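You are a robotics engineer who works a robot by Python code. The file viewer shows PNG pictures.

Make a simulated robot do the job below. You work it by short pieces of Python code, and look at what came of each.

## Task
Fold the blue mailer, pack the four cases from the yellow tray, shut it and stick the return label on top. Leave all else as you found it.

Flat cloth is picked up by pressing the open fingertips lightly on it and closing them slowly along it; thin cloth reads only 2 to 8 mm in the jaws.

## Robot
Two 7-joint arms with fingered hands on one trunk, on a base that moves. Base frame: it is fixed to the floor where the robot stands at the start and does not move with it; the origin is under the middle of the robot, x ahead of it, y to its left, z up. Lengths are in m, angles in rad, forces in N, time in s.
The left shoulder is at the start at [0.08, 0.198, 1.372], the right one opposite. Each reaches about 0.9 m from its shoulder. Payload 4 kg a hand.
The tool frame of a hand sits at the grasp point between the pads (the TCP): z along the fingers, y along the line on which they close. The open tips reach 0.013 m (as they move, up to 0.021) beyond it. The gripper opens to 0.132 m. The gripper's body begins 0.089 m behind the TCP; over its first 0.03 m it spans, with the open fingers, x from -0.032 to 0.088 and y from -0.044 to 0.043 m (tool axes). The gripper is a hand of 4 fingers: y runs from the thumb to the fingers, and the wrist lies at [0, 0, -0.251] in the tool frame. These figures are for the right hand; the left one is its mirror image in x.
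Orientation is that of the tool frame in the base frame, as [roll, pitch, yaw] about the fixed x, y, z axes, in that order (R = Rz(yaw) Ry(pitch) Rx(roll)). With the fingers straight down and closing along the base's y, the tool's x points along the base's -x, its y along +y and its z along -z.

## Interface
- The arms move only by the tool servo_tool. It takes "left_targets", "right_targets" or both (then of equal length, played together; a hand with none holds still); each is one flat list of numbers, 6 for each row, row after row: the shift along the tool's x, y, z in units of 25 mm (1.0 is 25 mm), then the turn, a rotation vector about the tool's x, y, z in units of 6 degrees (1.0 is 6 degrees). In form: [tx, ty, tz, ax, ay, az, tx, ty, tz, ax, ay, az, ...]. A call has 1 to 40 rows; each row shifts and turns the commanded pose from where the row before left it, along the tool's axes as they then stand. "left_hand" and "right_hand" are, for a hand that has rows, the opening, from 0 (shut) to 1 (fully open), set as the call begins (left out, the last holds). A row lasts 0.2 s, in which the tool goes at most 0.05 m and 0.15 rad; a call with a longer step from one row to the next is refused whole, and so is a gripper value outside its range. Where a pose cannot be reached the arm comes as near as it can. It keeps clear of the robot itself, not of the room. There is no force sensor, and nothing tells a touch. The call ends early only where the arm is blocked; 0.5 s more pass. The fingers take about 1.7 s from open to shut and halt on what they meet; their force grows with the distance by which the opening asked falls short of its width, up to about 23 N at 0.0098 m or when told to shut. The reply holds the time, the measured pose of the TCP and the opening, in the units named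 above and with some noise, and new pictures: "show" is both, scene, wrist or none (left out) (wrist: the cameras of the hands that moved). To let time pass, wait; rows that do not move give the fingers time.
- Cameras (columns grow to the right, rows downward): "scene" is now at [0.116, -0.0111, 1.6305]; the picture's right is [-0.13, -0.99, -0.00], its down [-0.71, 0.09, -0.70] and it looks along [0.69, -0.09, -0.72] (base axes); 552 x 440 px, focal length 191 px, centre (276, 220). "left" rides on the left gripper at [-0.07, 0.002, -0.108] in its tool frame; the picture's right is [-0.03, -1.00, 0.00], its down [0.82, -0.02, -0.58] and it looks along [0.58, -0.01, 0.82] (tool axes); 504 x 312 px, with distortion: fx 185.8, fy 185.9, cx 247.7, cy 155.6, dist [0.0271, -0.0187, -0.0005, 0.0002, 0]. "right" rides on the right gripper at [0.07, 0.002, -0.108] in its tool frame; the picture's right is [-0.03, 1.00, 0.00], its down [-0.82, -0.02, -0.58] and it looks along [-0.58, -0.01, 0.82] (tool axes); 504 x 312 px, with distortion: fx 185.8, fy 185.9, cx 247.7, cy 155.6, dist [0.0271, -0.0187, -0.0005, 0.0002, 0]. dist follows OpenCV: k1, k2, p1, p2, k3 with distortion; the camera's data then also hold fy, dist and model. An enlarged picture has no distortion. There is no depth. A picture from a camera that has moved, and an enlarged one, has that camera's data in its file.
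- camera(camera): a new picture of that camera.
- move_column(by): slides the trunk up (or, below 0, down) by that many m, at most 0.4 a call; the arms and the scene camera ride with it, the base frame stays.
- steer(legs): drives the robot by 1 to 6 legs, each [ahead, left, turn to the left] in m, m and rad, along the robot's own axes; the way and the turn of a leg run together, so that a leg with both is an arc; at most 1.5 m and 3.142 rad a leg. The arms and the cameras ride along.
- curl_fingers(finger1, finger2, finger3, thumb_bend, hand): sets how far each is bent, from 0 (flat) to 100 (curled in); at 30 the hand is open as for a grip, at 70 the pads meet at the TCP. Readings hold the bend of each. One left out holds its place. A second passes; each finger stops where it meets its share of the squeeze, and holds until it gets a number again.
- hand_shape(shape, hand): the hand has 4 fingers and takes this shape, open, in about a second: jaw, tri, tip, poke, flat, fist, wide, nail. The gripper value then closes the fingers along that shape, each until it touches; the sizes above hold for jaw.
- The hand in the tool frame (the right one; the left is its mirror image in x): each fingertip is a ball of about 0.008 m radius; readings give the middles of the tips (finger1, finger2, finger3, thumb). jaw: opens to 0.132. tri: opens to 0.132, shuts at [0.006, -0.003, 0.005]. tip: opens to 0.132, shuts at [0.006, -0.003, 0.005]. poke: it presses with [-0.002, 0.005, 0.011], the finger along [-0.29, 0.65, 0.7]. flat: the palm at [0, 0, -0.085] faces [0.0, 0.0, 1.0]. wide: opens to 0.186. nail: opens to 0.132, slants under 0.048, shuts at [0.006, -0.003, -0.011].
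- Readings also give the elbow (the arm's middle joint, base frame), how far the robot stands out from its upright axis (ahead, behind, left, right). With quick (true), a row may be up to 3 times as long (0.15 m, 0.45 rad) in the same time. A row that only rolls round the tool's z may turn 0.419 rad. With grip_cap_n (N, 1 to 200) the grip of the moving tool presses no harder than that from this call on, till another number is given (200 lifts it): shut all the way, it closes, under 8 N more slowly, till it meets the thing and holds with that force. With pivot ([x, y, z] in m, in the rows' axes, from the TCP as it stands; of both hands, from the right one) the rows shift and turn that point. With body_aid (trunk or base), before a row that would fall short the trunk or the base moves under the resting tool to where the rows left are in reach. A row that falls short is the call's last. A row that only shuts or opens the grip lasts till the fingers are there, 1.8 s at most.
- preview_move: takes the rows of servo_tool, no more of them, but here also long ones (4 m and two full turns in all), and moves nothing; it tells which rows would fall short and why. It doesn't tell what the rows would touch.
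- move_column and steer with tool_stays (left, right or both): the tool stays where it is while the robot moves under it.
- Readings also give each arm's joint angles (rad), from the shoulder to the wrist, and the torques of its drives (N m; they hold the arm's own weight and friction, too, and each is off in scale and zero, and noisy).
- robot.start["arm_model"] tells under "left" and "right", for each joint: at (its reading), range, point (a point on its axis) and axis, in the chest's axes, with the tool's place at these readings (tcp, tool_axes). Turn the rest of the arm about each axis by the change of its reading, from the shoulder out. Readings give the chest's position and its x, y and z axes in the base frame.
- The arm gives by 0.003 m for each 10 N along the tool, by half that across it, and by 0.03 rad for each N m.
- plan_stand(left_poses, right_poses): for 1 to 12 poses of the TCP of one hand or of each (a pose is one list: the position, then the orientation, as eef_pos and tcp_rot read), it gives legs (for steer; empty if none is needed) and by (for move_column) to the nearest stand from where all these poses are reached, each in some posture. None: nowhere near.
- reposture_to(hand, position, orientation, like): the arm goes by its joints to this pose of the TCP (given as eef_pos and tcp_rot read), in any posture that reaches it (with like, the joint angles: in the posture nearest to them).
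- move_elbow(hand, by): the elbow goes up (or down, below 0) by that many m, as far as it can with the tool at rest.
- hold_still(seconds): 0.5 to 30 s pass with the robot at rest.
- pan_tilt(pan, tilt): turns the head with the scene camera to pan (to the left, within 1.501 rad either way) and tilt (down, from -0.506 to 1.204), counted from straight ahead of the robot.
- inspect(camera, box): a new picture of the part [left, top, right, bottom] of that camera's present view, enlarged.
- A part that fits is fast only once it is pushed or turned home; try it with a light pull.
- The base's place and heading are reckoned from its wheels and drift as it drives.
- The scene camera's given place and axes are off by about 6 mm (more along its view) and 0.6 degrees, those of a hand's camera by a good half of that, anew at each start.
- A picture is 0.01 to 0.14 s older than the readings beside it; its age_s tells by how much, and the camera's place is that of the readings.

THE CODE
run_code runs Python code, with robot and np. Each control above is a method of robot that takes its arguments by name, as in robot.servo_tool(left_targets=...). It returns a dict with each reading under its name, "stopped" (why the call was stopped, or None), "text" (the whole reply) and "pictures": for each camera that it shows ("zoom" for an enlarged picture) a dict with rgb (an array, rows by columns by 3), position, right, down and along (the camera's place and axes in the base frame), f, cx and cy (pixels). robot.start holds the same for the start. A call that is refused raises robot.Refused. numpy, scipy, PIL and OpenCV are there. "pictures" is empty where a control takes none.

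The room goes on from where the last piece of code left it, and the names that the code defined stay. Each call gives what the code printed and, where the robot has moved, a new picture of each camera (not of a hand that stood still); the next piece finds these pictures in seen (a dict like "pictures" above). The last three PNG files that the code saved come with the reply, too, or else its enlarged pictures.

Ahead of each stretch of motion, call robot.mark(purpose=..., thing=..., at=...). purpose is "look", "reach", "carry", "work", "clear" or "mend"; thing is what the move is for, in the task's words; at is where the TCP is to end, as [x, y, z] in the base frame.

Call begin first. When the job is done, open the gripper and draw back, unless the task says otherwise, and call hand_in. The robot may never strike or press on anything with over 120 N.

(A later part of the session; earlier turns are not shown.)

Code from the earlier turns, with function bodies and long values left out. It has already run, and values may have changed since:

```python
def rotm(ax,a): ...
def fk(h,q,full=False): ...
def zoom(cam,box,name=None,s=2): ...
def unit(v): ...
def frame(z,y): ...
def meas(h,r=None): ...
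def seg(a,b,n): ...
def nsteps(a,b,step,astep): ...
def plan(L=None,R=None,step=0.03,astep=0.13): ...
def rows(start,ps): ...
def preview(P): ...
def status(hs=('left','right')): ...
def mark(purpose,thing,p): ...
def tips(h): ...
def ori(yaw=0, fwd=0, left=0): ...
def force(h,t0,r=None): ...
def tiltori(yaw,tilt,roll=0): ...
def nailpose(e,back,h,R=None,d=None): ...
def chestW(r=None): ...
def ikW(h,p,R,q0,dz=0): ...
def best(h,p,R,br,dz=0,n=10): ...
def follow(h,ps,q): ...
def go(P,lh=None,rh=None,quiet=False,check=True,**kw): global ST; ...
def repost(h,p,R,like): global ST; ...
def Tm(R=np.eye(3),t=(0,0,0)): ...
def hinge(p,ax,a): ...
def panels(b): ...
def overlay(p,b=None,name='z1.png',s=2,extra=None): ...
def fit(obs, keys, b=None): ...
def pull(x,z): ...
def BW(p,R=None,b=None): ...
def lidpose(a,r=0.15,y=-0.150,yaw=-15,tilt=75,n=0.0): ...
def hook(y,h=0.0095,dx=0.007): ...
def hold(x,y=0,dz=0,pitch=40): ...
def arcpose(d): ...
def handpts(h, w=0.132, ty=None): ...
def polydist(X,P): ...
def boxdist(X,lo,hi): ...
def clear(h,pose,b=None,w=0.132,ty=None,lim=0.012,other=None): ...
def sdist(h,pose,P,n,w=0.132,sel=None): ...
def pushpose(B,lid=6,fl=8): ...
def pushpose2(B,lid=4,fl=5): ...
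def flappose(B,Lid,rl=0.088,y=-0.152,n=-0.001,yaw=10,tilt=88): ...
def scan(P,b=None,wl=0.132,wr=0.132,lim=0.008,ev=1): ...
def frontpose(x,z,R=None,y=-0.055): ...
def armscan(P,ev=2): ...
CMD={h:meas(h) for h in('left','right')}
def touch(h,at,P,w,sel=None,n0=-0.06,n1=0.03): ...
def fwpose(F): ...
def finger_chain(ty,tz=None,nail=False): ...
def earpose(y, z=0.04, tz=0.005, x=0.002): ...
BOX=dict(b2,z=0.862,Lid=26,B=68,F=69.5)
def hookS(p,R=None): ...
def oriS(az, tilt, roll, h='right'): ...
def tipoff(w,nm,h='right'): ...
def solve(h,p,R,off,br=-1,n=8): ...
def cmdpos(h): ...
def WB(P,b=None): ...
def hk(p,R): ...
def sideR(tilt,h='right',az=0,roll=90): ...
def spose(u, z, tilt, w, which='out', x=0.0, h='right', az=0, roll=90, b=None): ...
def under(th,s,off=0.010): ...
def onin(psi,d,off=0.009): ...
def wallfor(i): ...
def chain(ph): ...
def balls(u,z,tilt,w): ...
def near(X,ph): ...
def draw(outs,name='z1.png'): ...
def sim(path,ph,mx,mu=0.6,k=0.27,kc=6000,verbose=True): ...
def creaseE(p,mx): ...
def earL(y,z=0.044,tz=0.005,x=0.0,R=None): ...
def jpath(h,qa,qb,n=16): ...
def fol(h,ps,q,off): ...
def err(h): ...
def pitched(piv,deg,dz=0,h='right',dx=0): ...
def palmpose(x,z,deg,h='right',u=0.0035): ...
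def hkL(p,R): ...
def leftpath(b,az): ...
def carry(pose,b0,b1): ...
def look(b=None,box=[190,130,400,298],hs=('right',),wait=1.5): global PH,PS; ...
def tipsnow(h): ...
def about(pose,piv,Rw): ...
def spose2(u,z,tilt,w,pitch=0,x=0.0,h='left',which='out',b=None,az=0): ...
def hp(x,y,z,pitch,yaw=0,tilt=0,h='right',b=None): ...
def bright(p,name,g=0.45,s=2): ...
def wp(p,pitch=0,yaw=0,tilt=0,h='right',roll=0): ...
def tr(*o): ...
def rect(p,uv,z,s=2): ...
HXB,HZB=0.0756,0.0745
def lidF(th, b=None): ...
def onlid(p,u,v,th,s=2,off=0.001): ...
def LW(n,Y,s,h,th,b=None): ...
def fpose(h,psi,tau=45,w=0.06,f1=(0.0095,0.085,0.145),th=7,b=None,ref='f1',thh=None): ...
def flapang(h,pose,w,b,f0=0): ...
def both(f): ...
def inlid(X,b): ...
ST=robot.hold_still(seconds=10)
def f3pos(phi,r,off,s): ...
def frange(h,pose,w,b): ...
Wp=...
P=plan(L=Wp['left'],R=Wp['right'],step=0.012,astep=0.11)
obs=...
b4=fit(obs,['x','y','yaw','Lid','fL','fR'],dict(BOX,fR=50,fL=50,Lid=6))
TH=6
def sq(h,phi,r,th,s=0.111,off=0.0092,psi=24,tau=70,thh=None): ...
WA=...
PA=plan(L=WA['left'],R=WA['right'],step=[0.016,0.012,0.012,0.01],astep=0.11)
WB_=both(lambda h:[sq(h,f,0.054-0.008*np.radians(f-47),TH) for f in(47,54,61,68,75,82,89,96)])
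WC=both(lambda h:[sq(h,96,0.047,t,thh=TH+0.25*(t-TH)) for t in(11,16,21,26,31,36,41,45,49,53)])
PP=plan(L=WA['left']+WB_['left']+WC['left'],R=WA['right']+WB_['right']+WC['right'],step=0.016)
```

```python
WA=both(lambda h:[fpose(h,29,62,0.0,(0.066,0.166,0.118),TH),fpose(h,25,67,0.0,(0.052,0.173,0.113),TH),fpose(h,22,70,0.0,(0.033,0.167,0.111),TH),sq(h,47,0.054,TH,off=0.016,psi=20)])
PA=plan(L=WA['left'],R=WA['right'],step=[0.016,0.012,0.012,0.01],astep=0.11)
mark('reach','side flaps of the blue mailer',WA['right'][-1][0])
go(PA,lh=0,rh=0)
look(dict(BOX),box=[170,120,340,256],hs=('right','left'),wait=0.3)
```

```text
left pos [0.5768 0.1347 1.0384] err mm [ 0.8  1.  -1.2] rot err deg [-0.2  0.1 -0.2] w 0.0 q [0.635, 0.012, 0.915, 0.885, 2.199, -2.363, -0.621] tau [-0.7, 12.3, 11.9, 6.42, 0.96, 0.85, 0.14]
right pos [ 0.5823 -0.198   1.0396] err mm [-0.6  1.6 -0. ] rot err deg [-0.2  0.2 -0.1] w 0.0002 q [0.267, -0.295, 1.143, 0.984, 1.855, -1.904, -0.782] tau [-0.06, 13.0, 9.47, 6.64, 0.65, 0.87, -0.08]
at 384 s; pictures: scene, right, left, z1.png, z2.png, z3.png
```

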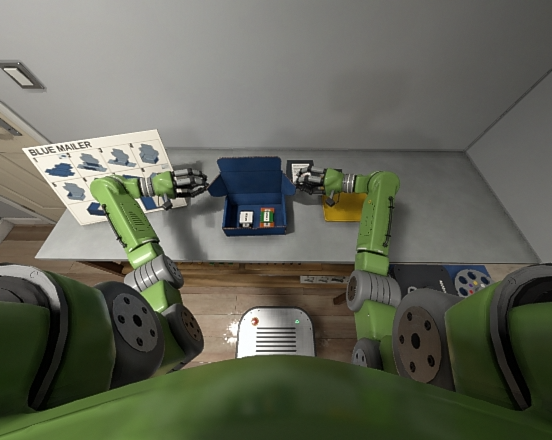

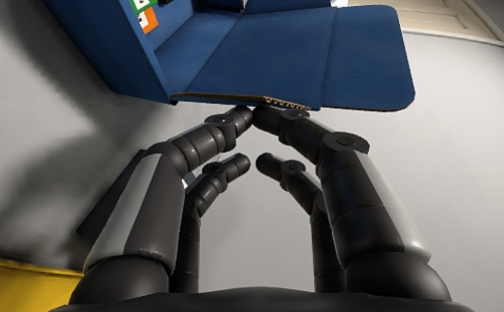

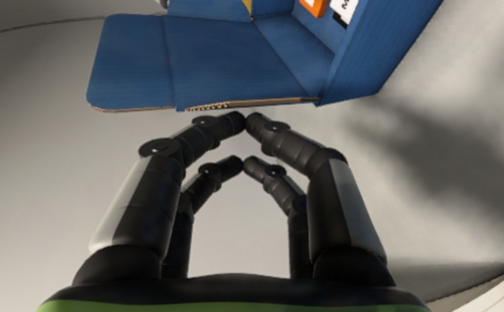

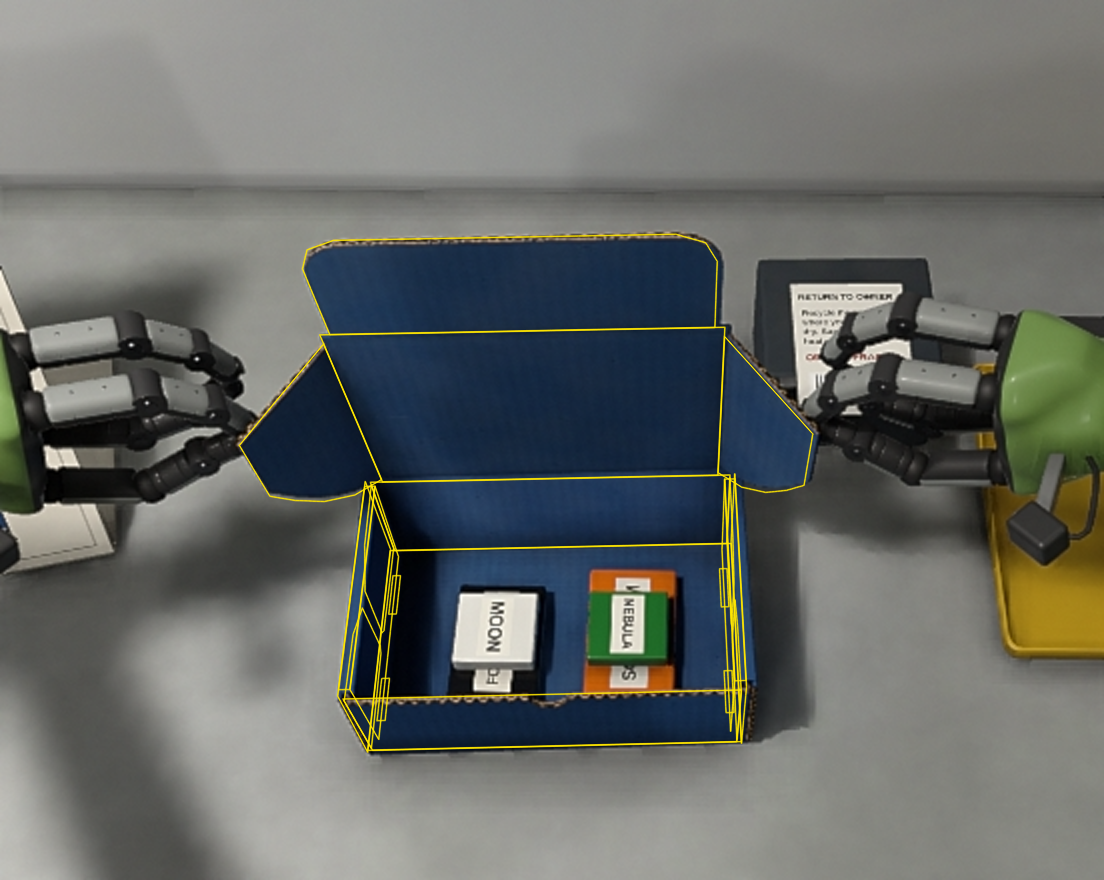

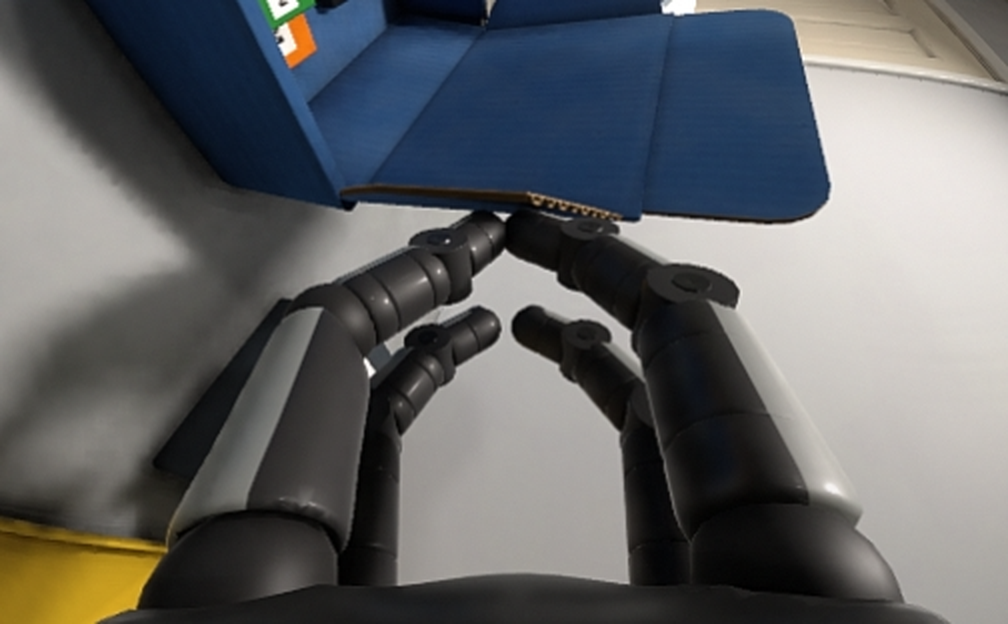

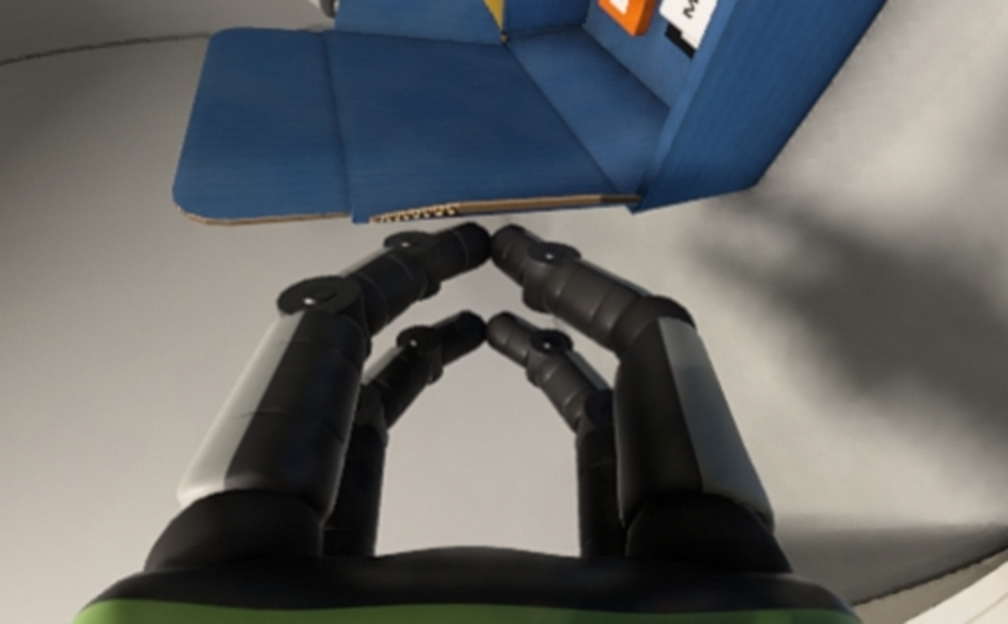

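```python
WB_=both(lambda h:[sq(h,f,0.054-0.008*np.radians(f-47),TH,s=0.110,psi=20-2*(f-44)/52) for f in(44,50,56,62,69,76,83,90,96)])
P=plan(L=WB_['left'],R=WB_['right'],step=0.012)
mark('work','side flaps of the blue mailer',WB_['right'][-1][0])
go(P)
look(dict(BOX,fR=96,fL=96),box=[170,120,340,256],hs=('right','left'),wait=0.1)
```

```text
left pos [0.5567 0.0894 1.0357] err mm [-1.6  0.9 -1. ] rot err deg [-0.3  0.3  0. ] w 0.0 q [0.572, -0.138, 0.976, 1.009, 2.175, -2.33, -0.599] tau [-1.69, 11.34, 11.22, 6.03, 1.3, 0.94, 0.13]
right pos [ 0.5628 -0.1563  1.0355] err mm [-0.6 -1.2 -1.2] rot err deg [-0.2  0.1  0.3] w 0.0002 q [0.175, -0.37, 1.157, 1.059, 1.81, -1.847, -0.787] tau [-0.97, 11.11, 9.27, 6.13, 0.78, 0.68, -0.07]
at 386 s; pictures: scene, right, left, z1.png, z2.png, z3.png
```

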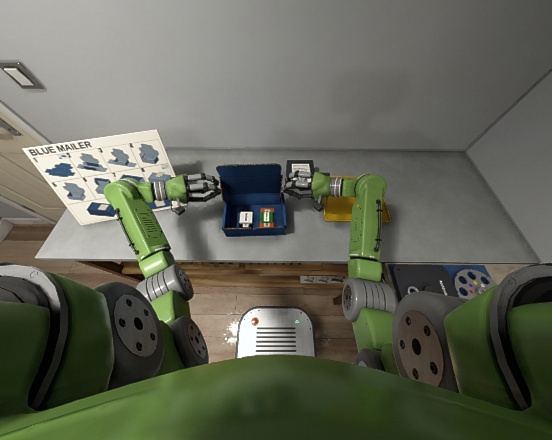

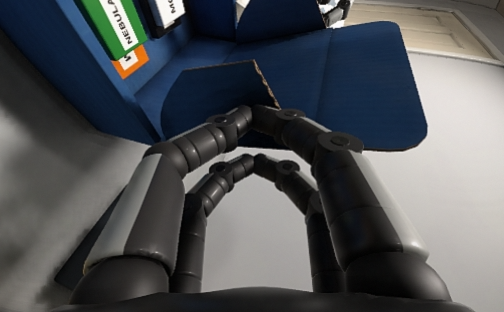

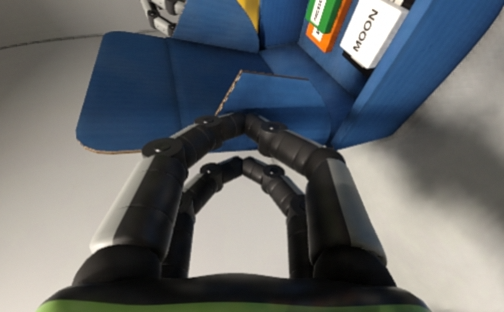

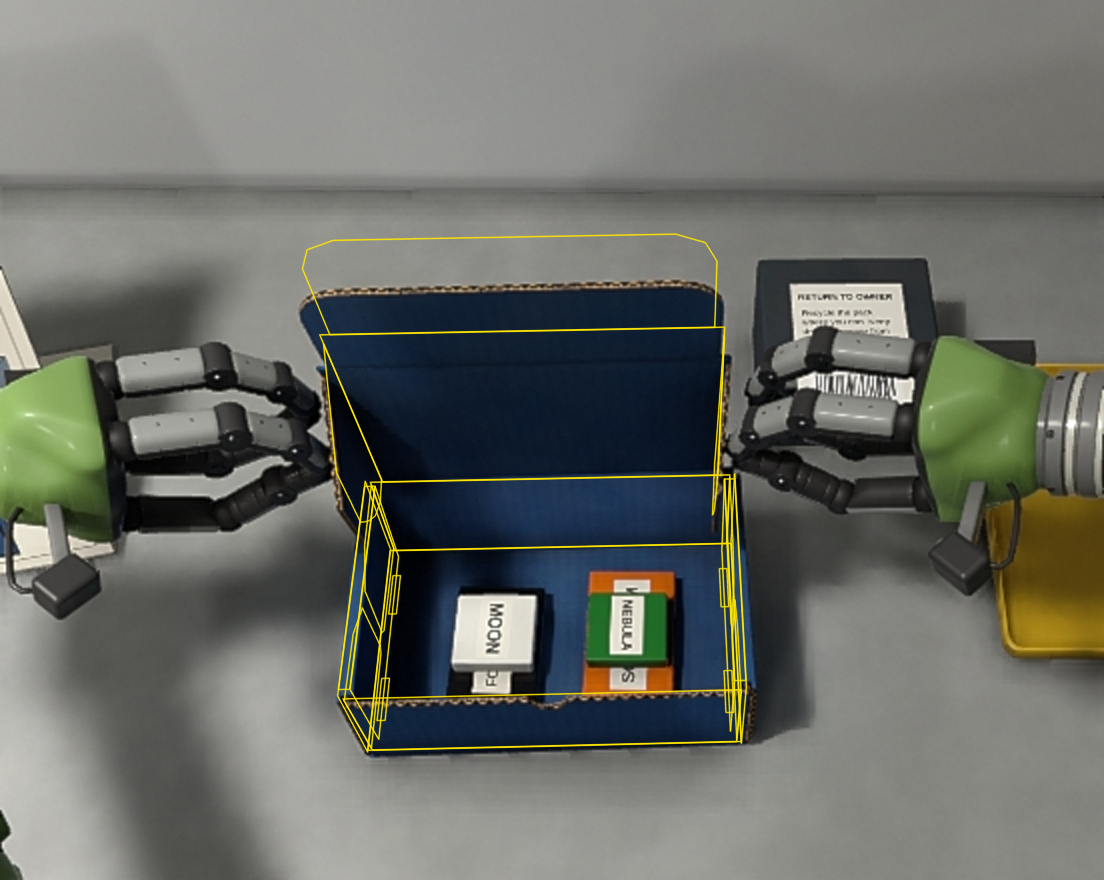

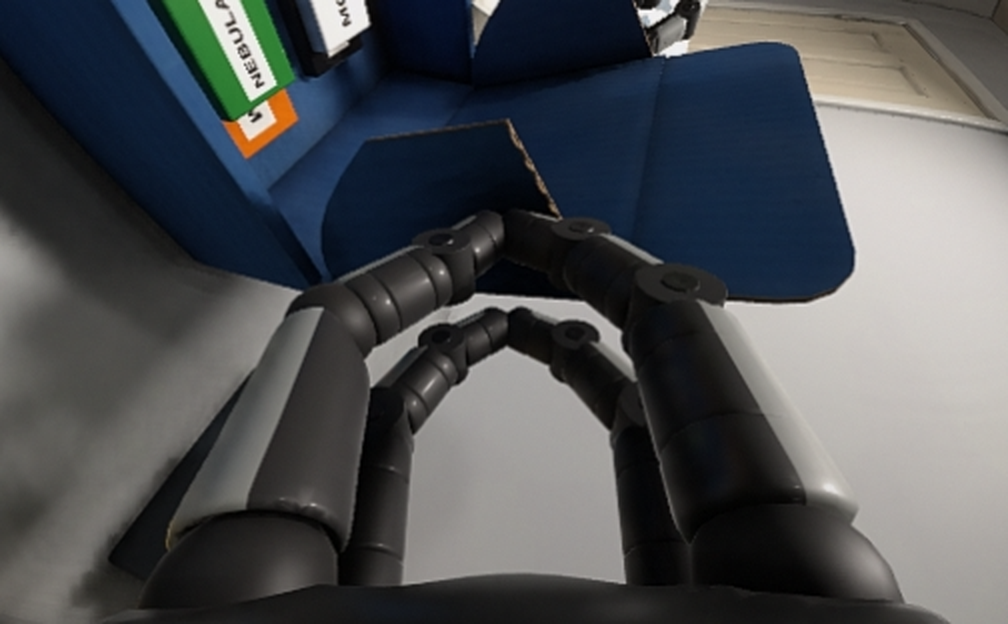

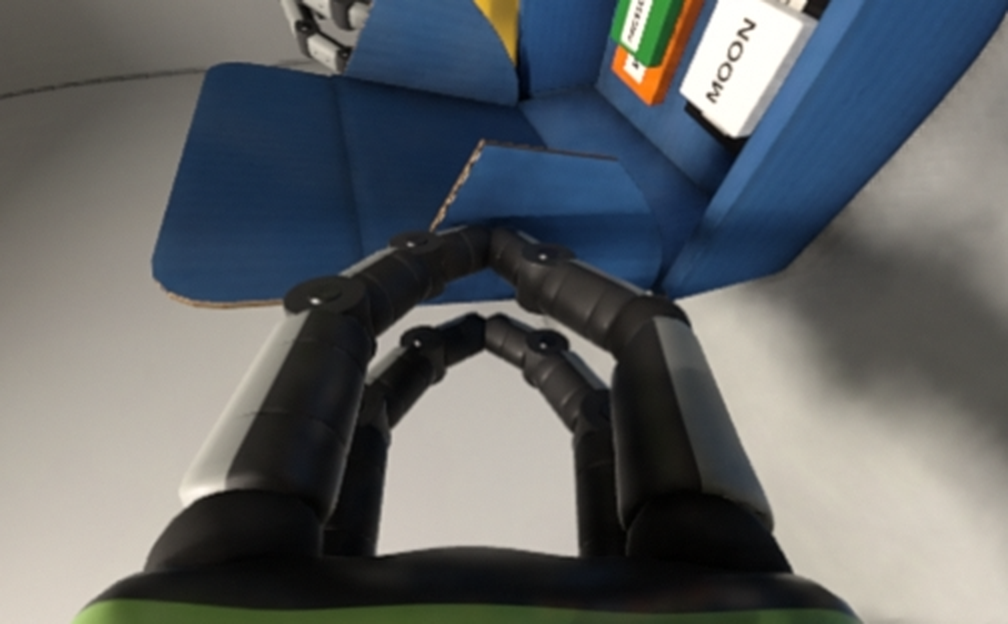

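```python
obs=[(PS,'F',2,342,704),(PS,'F',3,369,754),(PS,'F',1,750,690),(PS,'Lid',2,318,368),(PS,'Lid',1,730,357),(PH['right'],'fR',5,510,120),(PH['right'],'fR',4,367,141),(PH['right'],'fL',6,650,55),(PH['right'],'Lid',3,472,86),(PH['left'],'fL',5,482,141),(PH['left'],'fL',4,616,159),(PH['left'],'fR',6,343,75),(PH['left'],'Lid',0,518,105)]
b4=fit(obs,['x','y','yaw','Lid','fL','fR'],dict(BOX,fR=95,fL=95,Lid=14))
overlay(PS,b4,'z1.png')
for h in('left','right'): print(h,inlid(tips(h),b4).round(4),frange(h,meas(h),0.0,b4))
```

```text
{'x': 0.529, 'y': -0.0335, 'yaw': 2.5575, 'Lid': 14.1633, 'fL': 92.5629, 'fR': 97.7126} res mm [ 1.4 -0.9  3.  -0.3 -4.1 -2.8 -2.7  0.2 -4.1 -2.1  0.   2.   0.9 -0.6  0.6  5.7 -1.6  2.3  1.2 -3.2  7.  -5.1  1.7 -0.9  5.2 -4.5]
left [[ 0.0341  0.1105  0.11  ]
 [-0.0007  0.1204  0.1058]
 [ 0.002   0.123   0.0976]
 [ 0.0362  0.1139  0.1014]] [[34, 35], [99, 124]]
right [[ 0.0381 -0.112   0.1119]
 [ 0.004  -0.1248  0.1091]
 [ 0.0063 -0.1278  0.1007]
 [ 0.04   -0.1157  0.1041]] [[95, 124]]
at 386 s; pictures: z1.png
```

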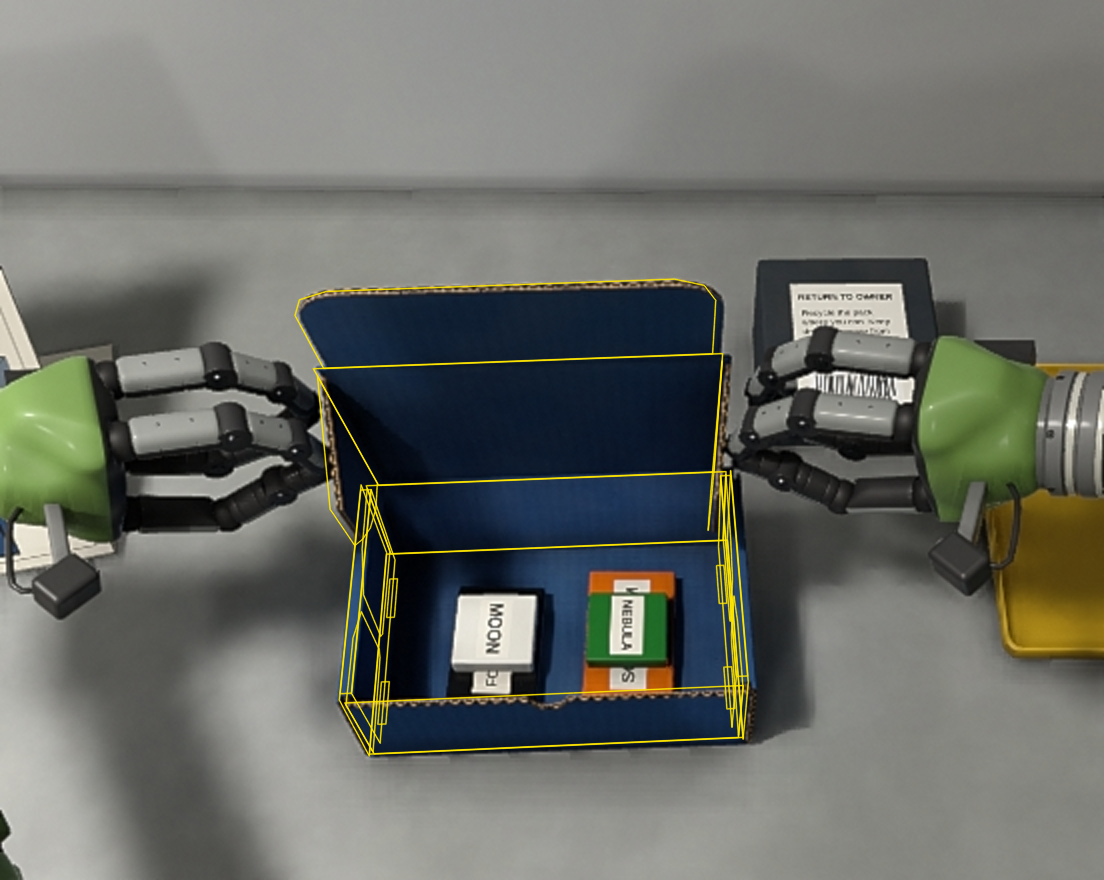

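```python
BOX.update(x=0.528,y=-0.0345,yaw=1.6,Lid=14,fR=95,fL=95)
C0={h:CMD[h] for h in CMD};F1={h:C0[h][0]+C0[h][1]@np.array(ST[h+'_fingertips'][0]) for h in C0}
def tilt(h,dth,k=0.25,dY=0):
    ay=rotm([0,0,1],np.radians(BOX['yaw']))@[0,1,0];H=BW([HXB,0,HZB])
    f=H+rotm(ay,-np.radians(dth))@(F1[h]-H)+ay*dY*(1 if h=='left' else -1);Rk=rotm(ay,-np.radians(k*dth))
    return f+Rk@(C0[h][0]-F1[h]),Rk@C0[h][1]
WC=both(lambda h:[tilt(h,d) for d in(4,8,13,18,23,28)])
P=plan(L=WC['left'],R=WC['right'],step=0.012)
mark('work','lid of the blue mailer',tilt('right',46)[0])
go(P)
look(dict(BOX,Lid=42),box=[170,140,340,276],hs=('right','left'),wait=0.1)
```

```text
left pos [0.5178 0.0866 0.9982] err mm [-0.1 -0.8 -1.6] rot err deg [-0.1  0.1  0.1] w 0.0 q [0.632, -0.288, 0.929, 1.122, 2.192, -2.32, -0.81] tau [-1.12, 8.66, 10.88, 6.21, 1.1, 0.67, 0.17]
right pos [ 0.5217 -0.1556  0.9977] err mm [-1.   0.7 -1.3] rot err deg [-0.1  0.1  0.2] w 0.0002 q [0.199, -0.546, 1.086, 1.206, 1.824, -1.772, -1.033] tau [-0.47, 8.8, 8.56, 6.3, 0.73, 0.63, -0.06]
at 388 s; pictures: scene, right, left, z1.png, z2.png, z3.png
```

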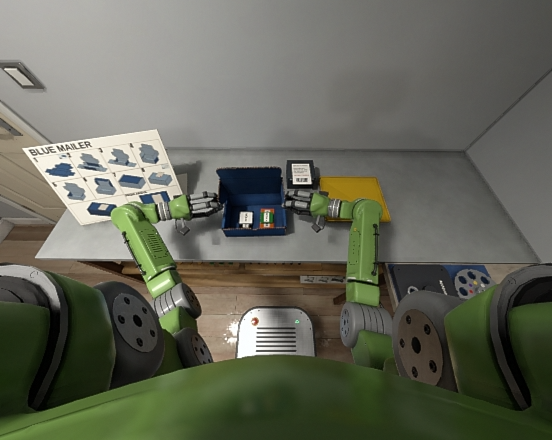

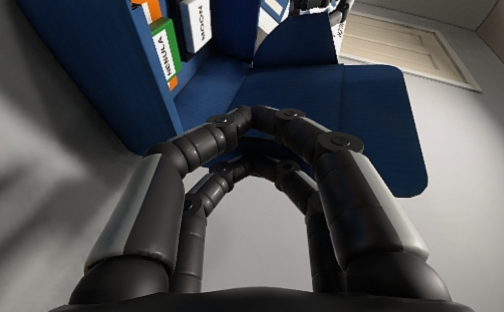

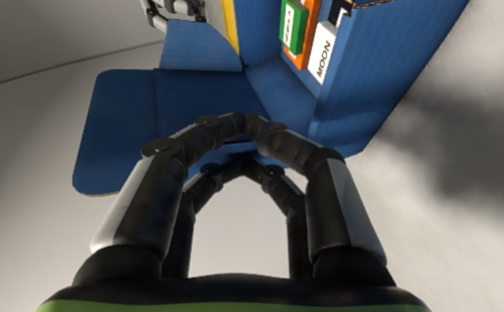

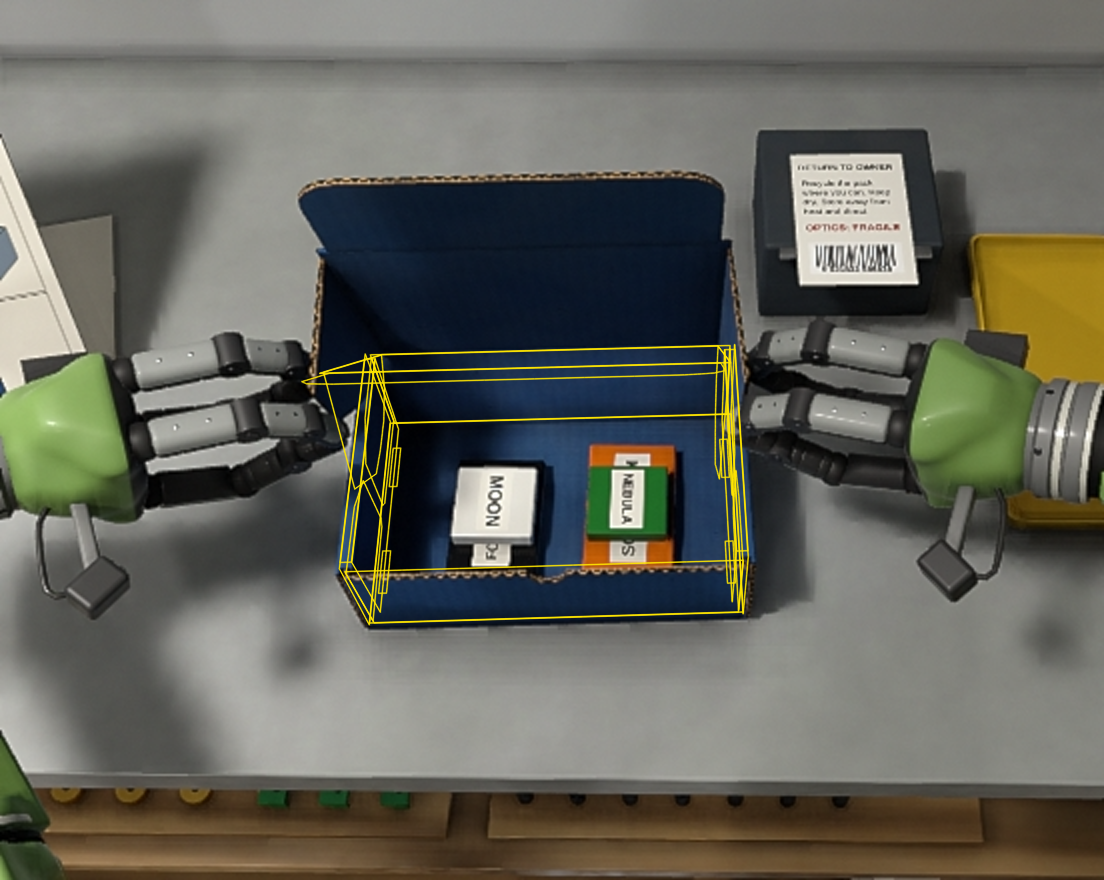

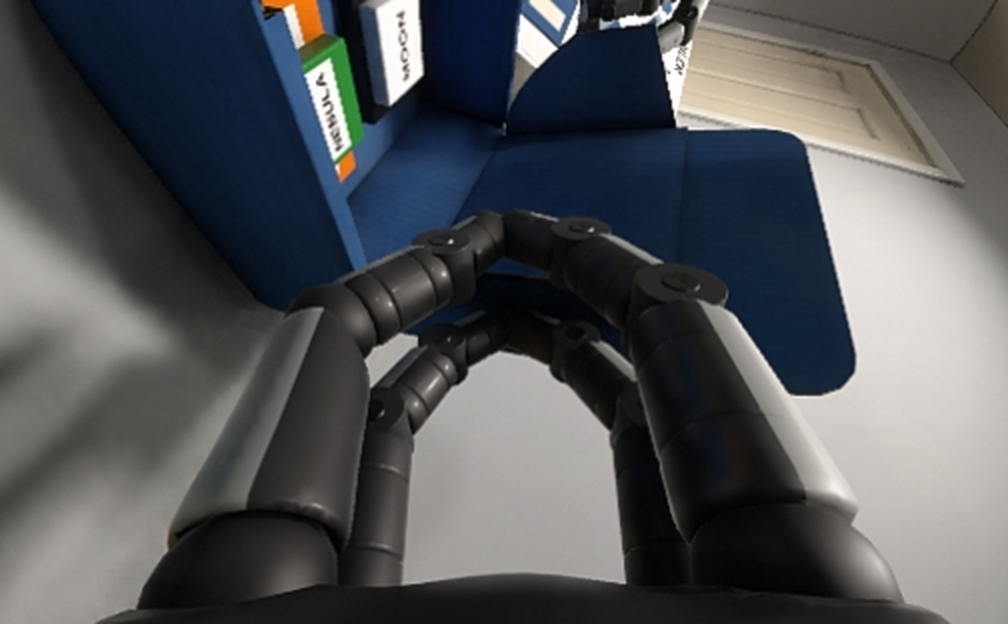

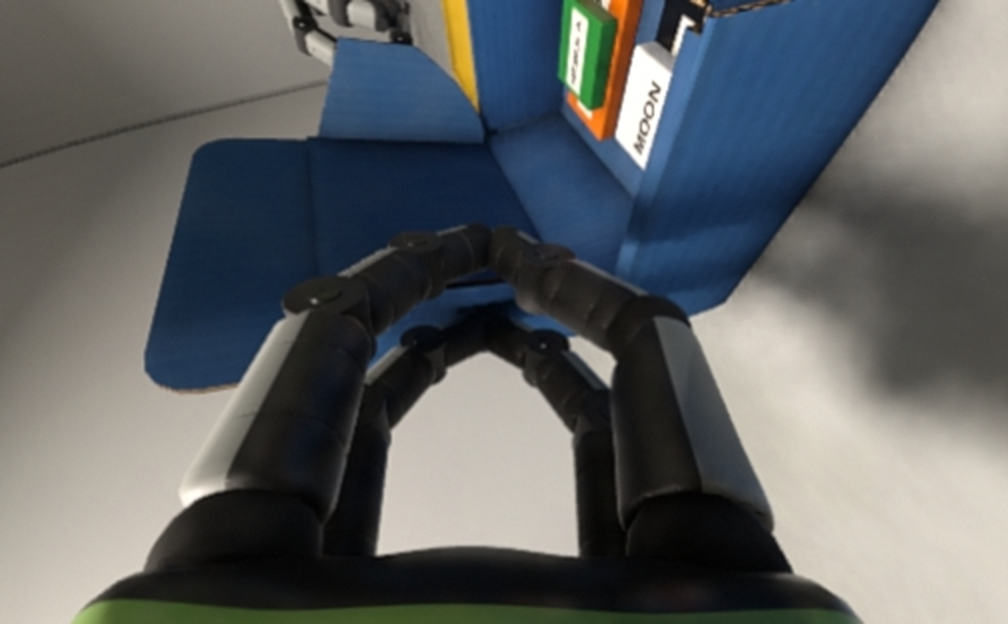

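```python
obs=[(PS,'F',2,342,575),(PS,'F',3,369,627),(PS,'F',1,750,561),(PS,'Lid',2,316,251),(PS,'Lid',1,731,241),(PH['right'],'fL',5,657,26),(PH['right'],'fL',6,674,127),(PH['right'],'Lid',3,505,134),(PH['left'],'fR',5,338,39),(PH['left'],'fR',6,319,137),(PH['left'],'Lid',0,487,141)]
b4=fit(obs,['x','y','yaw','Lid','fL','fR'],dict(BOX,fR=85,fL=85,Lid=17))
for h in('left','right'): print(h,inlid(tips(h),b4).round(4),frange(h,meas(h),0.0,b4))
def pinchpose(h,phi,th,r=0.032,s=0.109,rel=8,tau=0,b=None,dyaw=0):
    sg=1 if h=='right' else -1
    R=rotm([0,1,0],-np.radians(th))@rotm([0,0,1],sg*np.radians(90-phi+dyaw))@rotm([0,1,0],-np.radians(rel))@rotm([1,0,0],sg*np.radians(tau))@sideR(0,h)
    return BW(LW(*f3pos(phi,r,0,s),h,th)-R@np.array([0,0,0.003]),R,b)
BOX.update(x=0.528,y=-0.0345,yaw=1.7)
for tau in(0,15):
  for h in('left','right'):
    q=None
    for phi,th in((52,9),(75,9),(93,12),(93,30),(93,45),(93,58)):
        ps=pinchpose(h,phi,th,tau=tau)
        q,e=(solve(h,*ps,np.zeros(3))[1],0) if q is None else ikW(h,*ps,q)
        pts=fk(h,q,True)[2]+chestW()
        print(tau,h[0],phi,th,q.round(2),pts[3].round(2),'' if e<1e-3 else 'FAIL',{k:v for k,v in clear(h,ps,dict(BOX,Lid=th+1,fR=phi,fL=phi),w=0.002,lim=0.006).items() if k[0]!='f'})
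```

```text
{'x': 0.5262, 'y': -0.0341, 'yaw': 2.4535, 'Lid': 17.0356, 'fL': 83.5113, 'fR': 94.9231} res mm [ 1.7  1.   3.3  0.3 -3.4 -0.6 -1.3  2.3 -3.3 -0.3 -0.5 -0.2  0.2  3.3 -3.  -0.4  0.6 -0.1  0.5 -0.9  4.1 -1.9]
left [[0.0743 0.1099 0.0836]
 [0.0399 0.1214 0.0839]
 [0.0414 0.1226 0.0737]
 [0.0757 0.1133 0.0749]] [[20, 37], [92, 124]]
right [[ 0.08   -0.1089  0.086 ]
 [ 0.0458 -0.1218  0.0858]
 [ 0.0474 -0.1248  0.0772]
 [ 0.0812 -0.1127  0.0781]] [[20, 44], [83, 124]]
0 l 52 9 [ 0.08 -0.27  1.43  1.08  1.17 -2.6  -1.17] [0.23 0.09 1.12]  {}
0 l 75 9 [ 0.01 -0.35  1.49  1.09  1.03 -2.52 -0.81] [0.22 0.08 1.12]  {}
0 l 93 12 [-0.05 -0.45  1.51  1.18  0.88 -2.41 -0.54] [0.2  0.08 1.12]  {'Lid': ('f21', 3), 'Tk': ('f21', 5)}
0 l 93 30 [-0.08 -0.72  1.16  1.79  0.54 -1.91 -0.82] [0.1  0.08 1.06]  {'Lid': ('f21', 3), 'Tk': ('f21', 5)}
0 l 93 45 [-0.11 -0.84  0.8   2.08  0.24 -1.33 -1.  ] [0.01 0.09 1.04]  {'Lid': ('f21', 3), 'Tk': ('f21', 4)}
0 l 93 58 [-0.15 -0.87  0.53  2.13 -0.08 -0.76 -1.03] [-0.04  0.1   1.04]  {'Lid': ('f21', 3), 'Tk': ('f21', 4), 'oL': ('thtip', 4), 'sL': ('thtip', 3), 'iL': ('thtip', 4)}
0 r 52 9 [-0.32 -0.14  1.37  0.98  0.99 -2.5  -0.96] [ 0.25 -0.27  1.13]  {}
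0 r 75 9 [-0.39 -0.18  1.43  0.94  0.87 -2.44 -0.57] [ 0.24 -0.26  1.14]  {}
0 r 93 12 [-0.45 -0.25  1.45  0.97  0.73 -2.36 -0.28] [ 0.22 -0.26  1.13]  {'Lid': ('f21', 3), 'Tk': ('f21', 5)}
0 r 93 30 [-0.58 -0.57  1.24  1.51  0.3  -1.95 -0.44] [ 0.14 -0.29  1.07]  {'Lid': ('f21', 3), 'Tk': ('f21', 5)}
0 r 93 45 [-0.71 -0.71  0.99  1.75 -0.11 -1.53 -0.44] [ 0.08 -0.33  1.04]  {'Lid': ('f21', 3), 'Tk': ('f21', 4)}
0 r 93 58 [-0.82 -0.74  0.77  1.79 -0.53 -1.21 -0.25] [ 0.06 -0.37  1.03]  {'Lid': ('f21', 3), 'Tk': ('f21', 4), 'oR': ('thtip', 4), 'sR': ('thtip', 3), 'iR': ('thtip', 4)}
15 l 52 9 [ 0.19 -0.12  1.51  0.71  1.53 -2.75 -1.08] [0.26 0.11 1.16]  {}
15 l 75 9 [ 0.17 -0.3   1.55  0.9   1.36 -2.55 -0.84] [0.23 0.1  1.14]  {}
15 l 93 12 [ 0.14 -0.48  1.53  1.15  1.17 -2.34 -0.67] [0.19 0.09 1.12]  {'Lid': ('f21', 4), 'Tk': ('f21', 6)}
15 l 93 30 [ 0.18 -0.75  1.19  1.74  0.94 -1.88 -1.05] [0.1  0.08 1.06]  {'Lid': ('f21', 4), 'Tk': ('f21', 6)}
15 l 93 45 [ 0.22 -0.86  0.84  2.02  0.83 -1.35 -1.46] [0.02 0.06 1.04]  {'Lid': ('f21', 4), 'Tk': ('f21', 5)}
15 l 93 58 [ 0.27 -0.87  0.56  2.07  0.94 -0.9  -1.93] [-0.03  0.04  1.04]  {'Lid': ('f21', 4), 'Tk': ('f21', 5), 'oL': ('th2', 3), 'sL': ('thtip', 2), 'iL': ('thtip', 3)}
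15 r 52 9 [-0.18 -0.04  1.4   0.76  1.34 -2.57 -0.94] [ 0.27 -0.28  1.15]  {}
15 r 75 9 [-0.23 -0.2   1.46  0.9   1.16 -2.39 -0.66] [ 0.24 -0.28  1.14]  {}
15 r 93 12 [-0.3  -0.36  1.46  1.08  0.94 -2.22 -0.45] [ 0.21 -0.28  1.12]  {'Lid': ('f21', 4), 'Tk': ('f21', 6)}
15 r 93 30 [-0.38 -0.66  1.21  1.63  0.57 -1.76 -0.7 ] [ 0.12 -0.31  1.06]  {'Lid': ('f21', 4), 'Tk': ('f21', 6)}
15 r 93 45 [-0.48 -0.79  0.91  1.88  0.22 -1.24 -0.85] [ 0.05 -0.34  1.04]  {'Lid': ('f21', 4), 'Tk': ('f21', 5)}
15 r 93 58 [-0.56 -0.81  0.67  1.93 -0.18 -0.77 -0.8 ] [ 0.01 -0.37  1.03]  {'Lid': ('f21', 4), 'Tk': ('f21', 5), 'oR': ('th2', 3), 'sR': ('thtip', 2), 'iR': ('thtip', 3)}
at 388 s; pictures: none, as the robot has not moved
```

```python
BOX.update(x=0.527,y=-0.0345,yaw=1.8,Lid=11,fR=55,fL=55);TH=10
def wA(h):
    sg=1 if h=='left' else -1;p,R=CMD[h]
    a=(p+[0.006,sg*0.022,0.004],R);b_=(p+[0.018,sg*0.058,0.02],R)
    c=pinchpose(h,55,TH,r=0.036,s=0.158)
    m=seg(b_,c,2)[0];m=(m[0]+[0,sg*0.012,0.022],m[1])
    return [a,b_,m,c]
WA=both(wA)
P=plan(L=WA['left'],R=WA['right'],step=[0.011,0.015,0.02,0.02],astep=0.14)
for i in range(len(P['left'])):
    print(i,frange('left',P['left'][i],0.0 if i<4 else 0.036,BOX),frange('right',P['right'][i],0.0 if i<4 else 0.036,BOX),{k:v for k,v in clear('left',P['left'][i],BOX,w=0.036,lim=0.012).items() if k!='fL'})
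armscan(P,4);preview(P)
```

```text
0 [[20, 41], [75, 124]] [[20, 44], [76, 124]] {}
1 [[20, 36], [67, 124]] [[20, 40], [68, 124]] {}
2 [[20, 33], [59, 124]] [[20, 37], [60, 124]] {}
3 [[20, 26], [46, 124]] [[20, 31], [49, 124]] {}
4 [[20, 20], [38, 124]] [[20, 25], [42, 124]] {}
5 [[27, 124]] [[20, 124]] {}
6 [[20, 124]] [[20, 124]] {}
7 [[20, 124]] [[20, 124]] {}
8 [[20, 124]] [[20, 124]] {}
9 [[20, 124]] [[20, 124]] {}
10 [[20, 124]] [[20, 124]] {}
11 [[20, 124]] [[20, 124]] {}
12 [[20, 124]] [[20, 124]] {}
13 [[20, 124]] [[20, 124]] {}
14 [[20, 124]] [[20, 124]] {}
15 [[20, 124]] [[20, 124]] {}
16 [[20, 124]] [[20, 124]] {}
17 [[20, 124]] [[20, 124]] {}
l 0 [0.52  0.095 1.001] [ 0.64 -0.26  0.92  1.09  2.2  -2.34 -0.81] j3 [0.07 0.06 1.16] j4 [0.18 0.13 1.05] 
l 4 [0.532 0.133 1.015] [ 0.69 -0.13  0.92  0.97  2.28 -2.44 -0.75] j3 [0.09 0.07 1.15] j4 [0.2  0.16 1.06] 
l 8 [0.537 0.138 1.048] [ 0.62 -0.1   1.07  1.02  2.23 -2.66 -0.62] j3 [0.09 0.07 1.15] j4 [0.22 0.17 1.09] 
l 12 [0.539 0.124 1.079] [ 0.44 -0.19  1.42  0.96  2.02 -2.86 -0.63] j3 [0.08 0.07 1.15] j4 [0.23 0.14 1.13] 
l 16 [0.541 0.098 1.088] [ 0.16 -0.29  1.56  1.05  1.53 -2.86 -0.83] j3 [0.06 0.07 1.16] j4 [0.23 0.1  1.14] 
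l 17 [0.541 0.092 1.09 ] [ 0.08 -0.3   1.56  1.09  1.4  -2.86 -0.88] j3 [0.06 0.08 1.16] j4 [0.23 0.09 1.14] 
r 0 [ 0.525 -0.164  1.   ] [ 0.23 -0.53  1.08  1.19  1.84 -1.8  -1.03] j3 [ 0.02 -0.29  1.17] j4 [ 0.14 -0.32  1.05] 
r 4 [ 0.537 -0.202  1.014] [ 0.32 -0.45  1.1   1.12  1.93 -1.93 -0.97] j3 [ 0.04 -0.29  1.17] j4 [ 0.16 -0.33  1.06] 
r 8 [ 0.543 -0.207  1.048] [ 0.25 -0.38  1.25  1.14  1.79 -2.17 -0.82] j3 [ 0.05 -0.3   1.16] j4 [ 0.19 -0.34  1.08] 
r 12 [ 0.546 -0.192  1.079] [ 0.04 -0.28  1.41  1.12  1.59 -2.48 -0.68] j3 [ 0.06 -0.31  1.16] j4 [ 0.23 -0.32  1.12] 
r 16 [ 0.549 -0.166  1.088] [-0.26 -0.16  1.44  1.06  1.3  -2.74 -0.65] j3 [ 0.08 -0.32  1.15] j4 [ 0.25 -0.28  1.14] 
r 17 [ 0.549 -0.16   1.09 ] [-0.34 -0.12  1.42  1.04  1.22 -2.8  -0.65] j3 [ 0.09 -0.32  1.15] j4 [ 0.25 -0.26  1.14] 
18 rows: every row is in reach
left fingertips at the last pose, as now bent (base frame): [[0.799, 0.034, 1.079], [0.829, 0.019, 1.09], [0.834, 0.028, 1.09], [0.803, 0.043, 1.08]]
right fingertips at the last pose, as now bent (base frame): [[0.848, -0.225, 1.08], [0.87, -0.199, 1.091], [0.877, -0.206, 1.092], [0.854, -0.232, 1.081]]
at 388 s; pictures: scene
```

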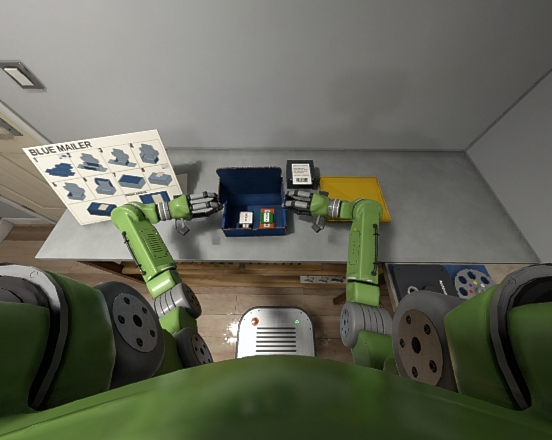

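```python
P=plan(L=WA['left'][:2],R=WA['right'][:2],step=[0.011,0.015],astep=0.14)
mark('mend','side flaps of the blue mailer',WA['right'][-1][0])
go(P,quiet=True)
c0=chestW()
ST=robot.steer(legs=[[-0.08,0.0,0.0]],tool_stays='both');print(ST['stopped'],chestW()-c0,ST['robot x, y, heading'])
for h in('left','right'): print(cmdpos(h)-CMD[h][0]);CMD[h]=(cmdpos(h),meas(h)[1])
look(dict(BOX),box=[170,120,340,256],hs=('right','left'),wait=0.1)
```

```text
None [-0.076   0.0006 -0.0003] [0.2636, -0.2664, 0.154]
[ 0.0019 -0.0012 -0.0004]
[ 0.0003 -0.0014  0.0004]
at 392 s; pictures: scene, right, left, z1.png, z2.png, z3.png
```

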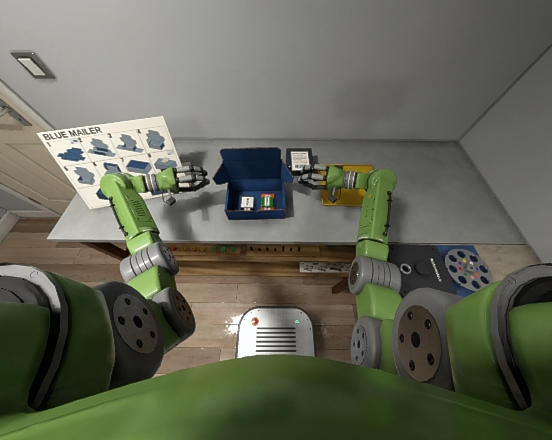

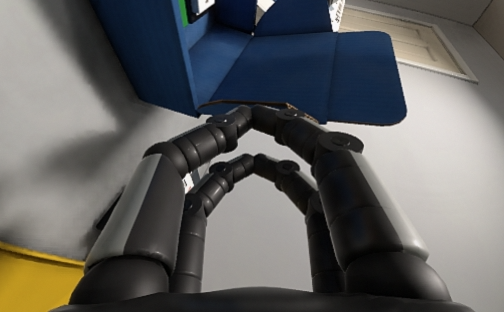

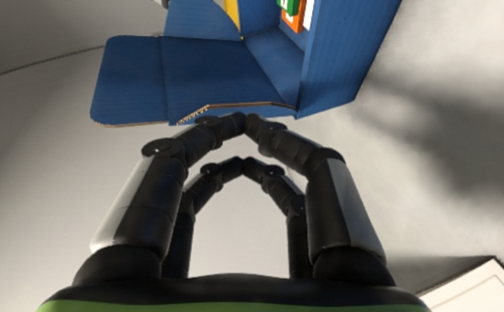

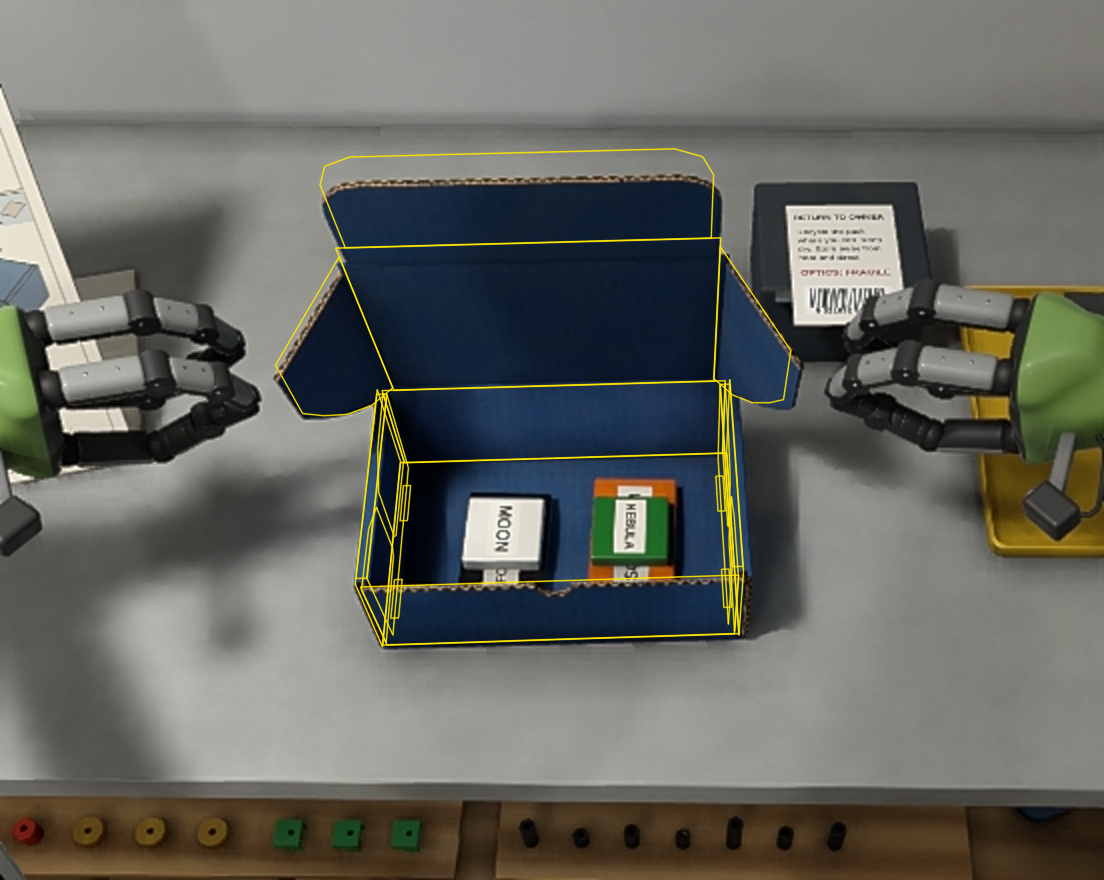

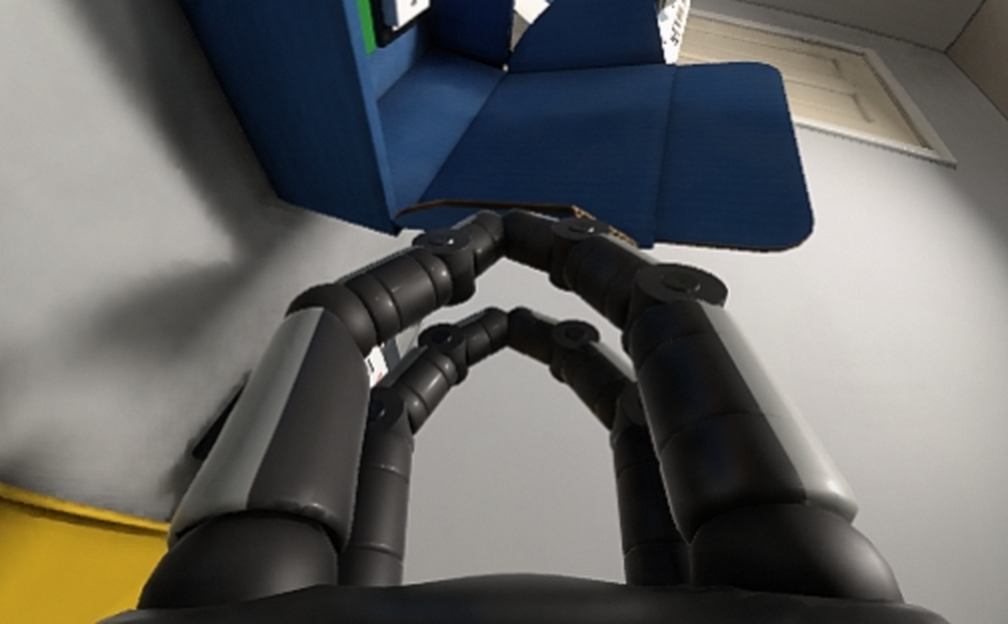

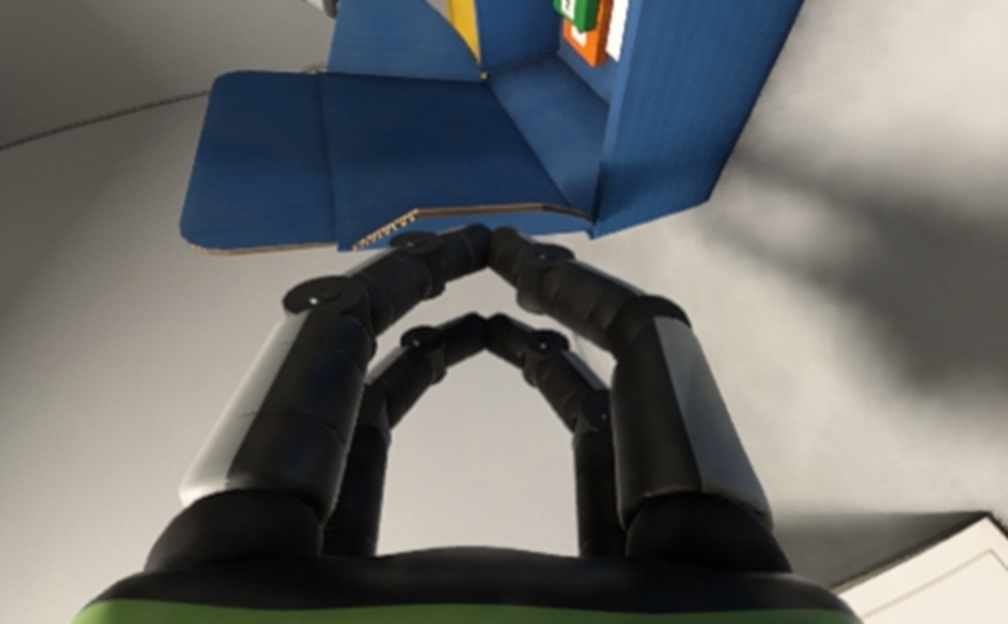

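```python
obs=[(PS,'F',2,359,590),(PS,'F',3,383,648),(PS,'F',1,748,577),(PS,'fL',5,273,378),(PS,'fR',5,803,365),(PS,'Lid',1,724,256),(PH['right'],'fR',5,577,207),(PH['right'],'Lid',1,654,246),(PH['right'],'fL',6,666,62),(PH['right'],'Lid',3,507,69),(PH['left'],'fL',5,416,210),(PH['left'],'Lid',2,338,249),(PH['left'],'fR',6,327,70),(PH['left'],'Lid',0,485,77)]
b4=fit(obs,['x','y','yaw','Lid','fL','fR'],dict(BOX,fR=55,fL=55,Lid=15))
overlay(PS,b4,'z1.png');overlay(PH['right'],b4,'z2.png');overlay(PH['left'],b4,'z3.png')
```

```text
{'x': 0.524, 'y': -0.0346, 'yaw': 2.4184, 'Lid': 15.146, 'fL': 49.3041, 'fR': 51.6578} res mm [ 1.1  1.6  3.   1.5 -4.9  0.1 -3.9  2.2 -3.8  0.1 -2.   0.2 -1.8  2.5 -3.6  1.2  0.1  3.4 -2.6  2.5 -1.1 -1.5 -0.9 -2.6 -1.1 -1.6  4.7 -2.3]
at 392 s; pictures: z1.png, z2.png, z3.png
```

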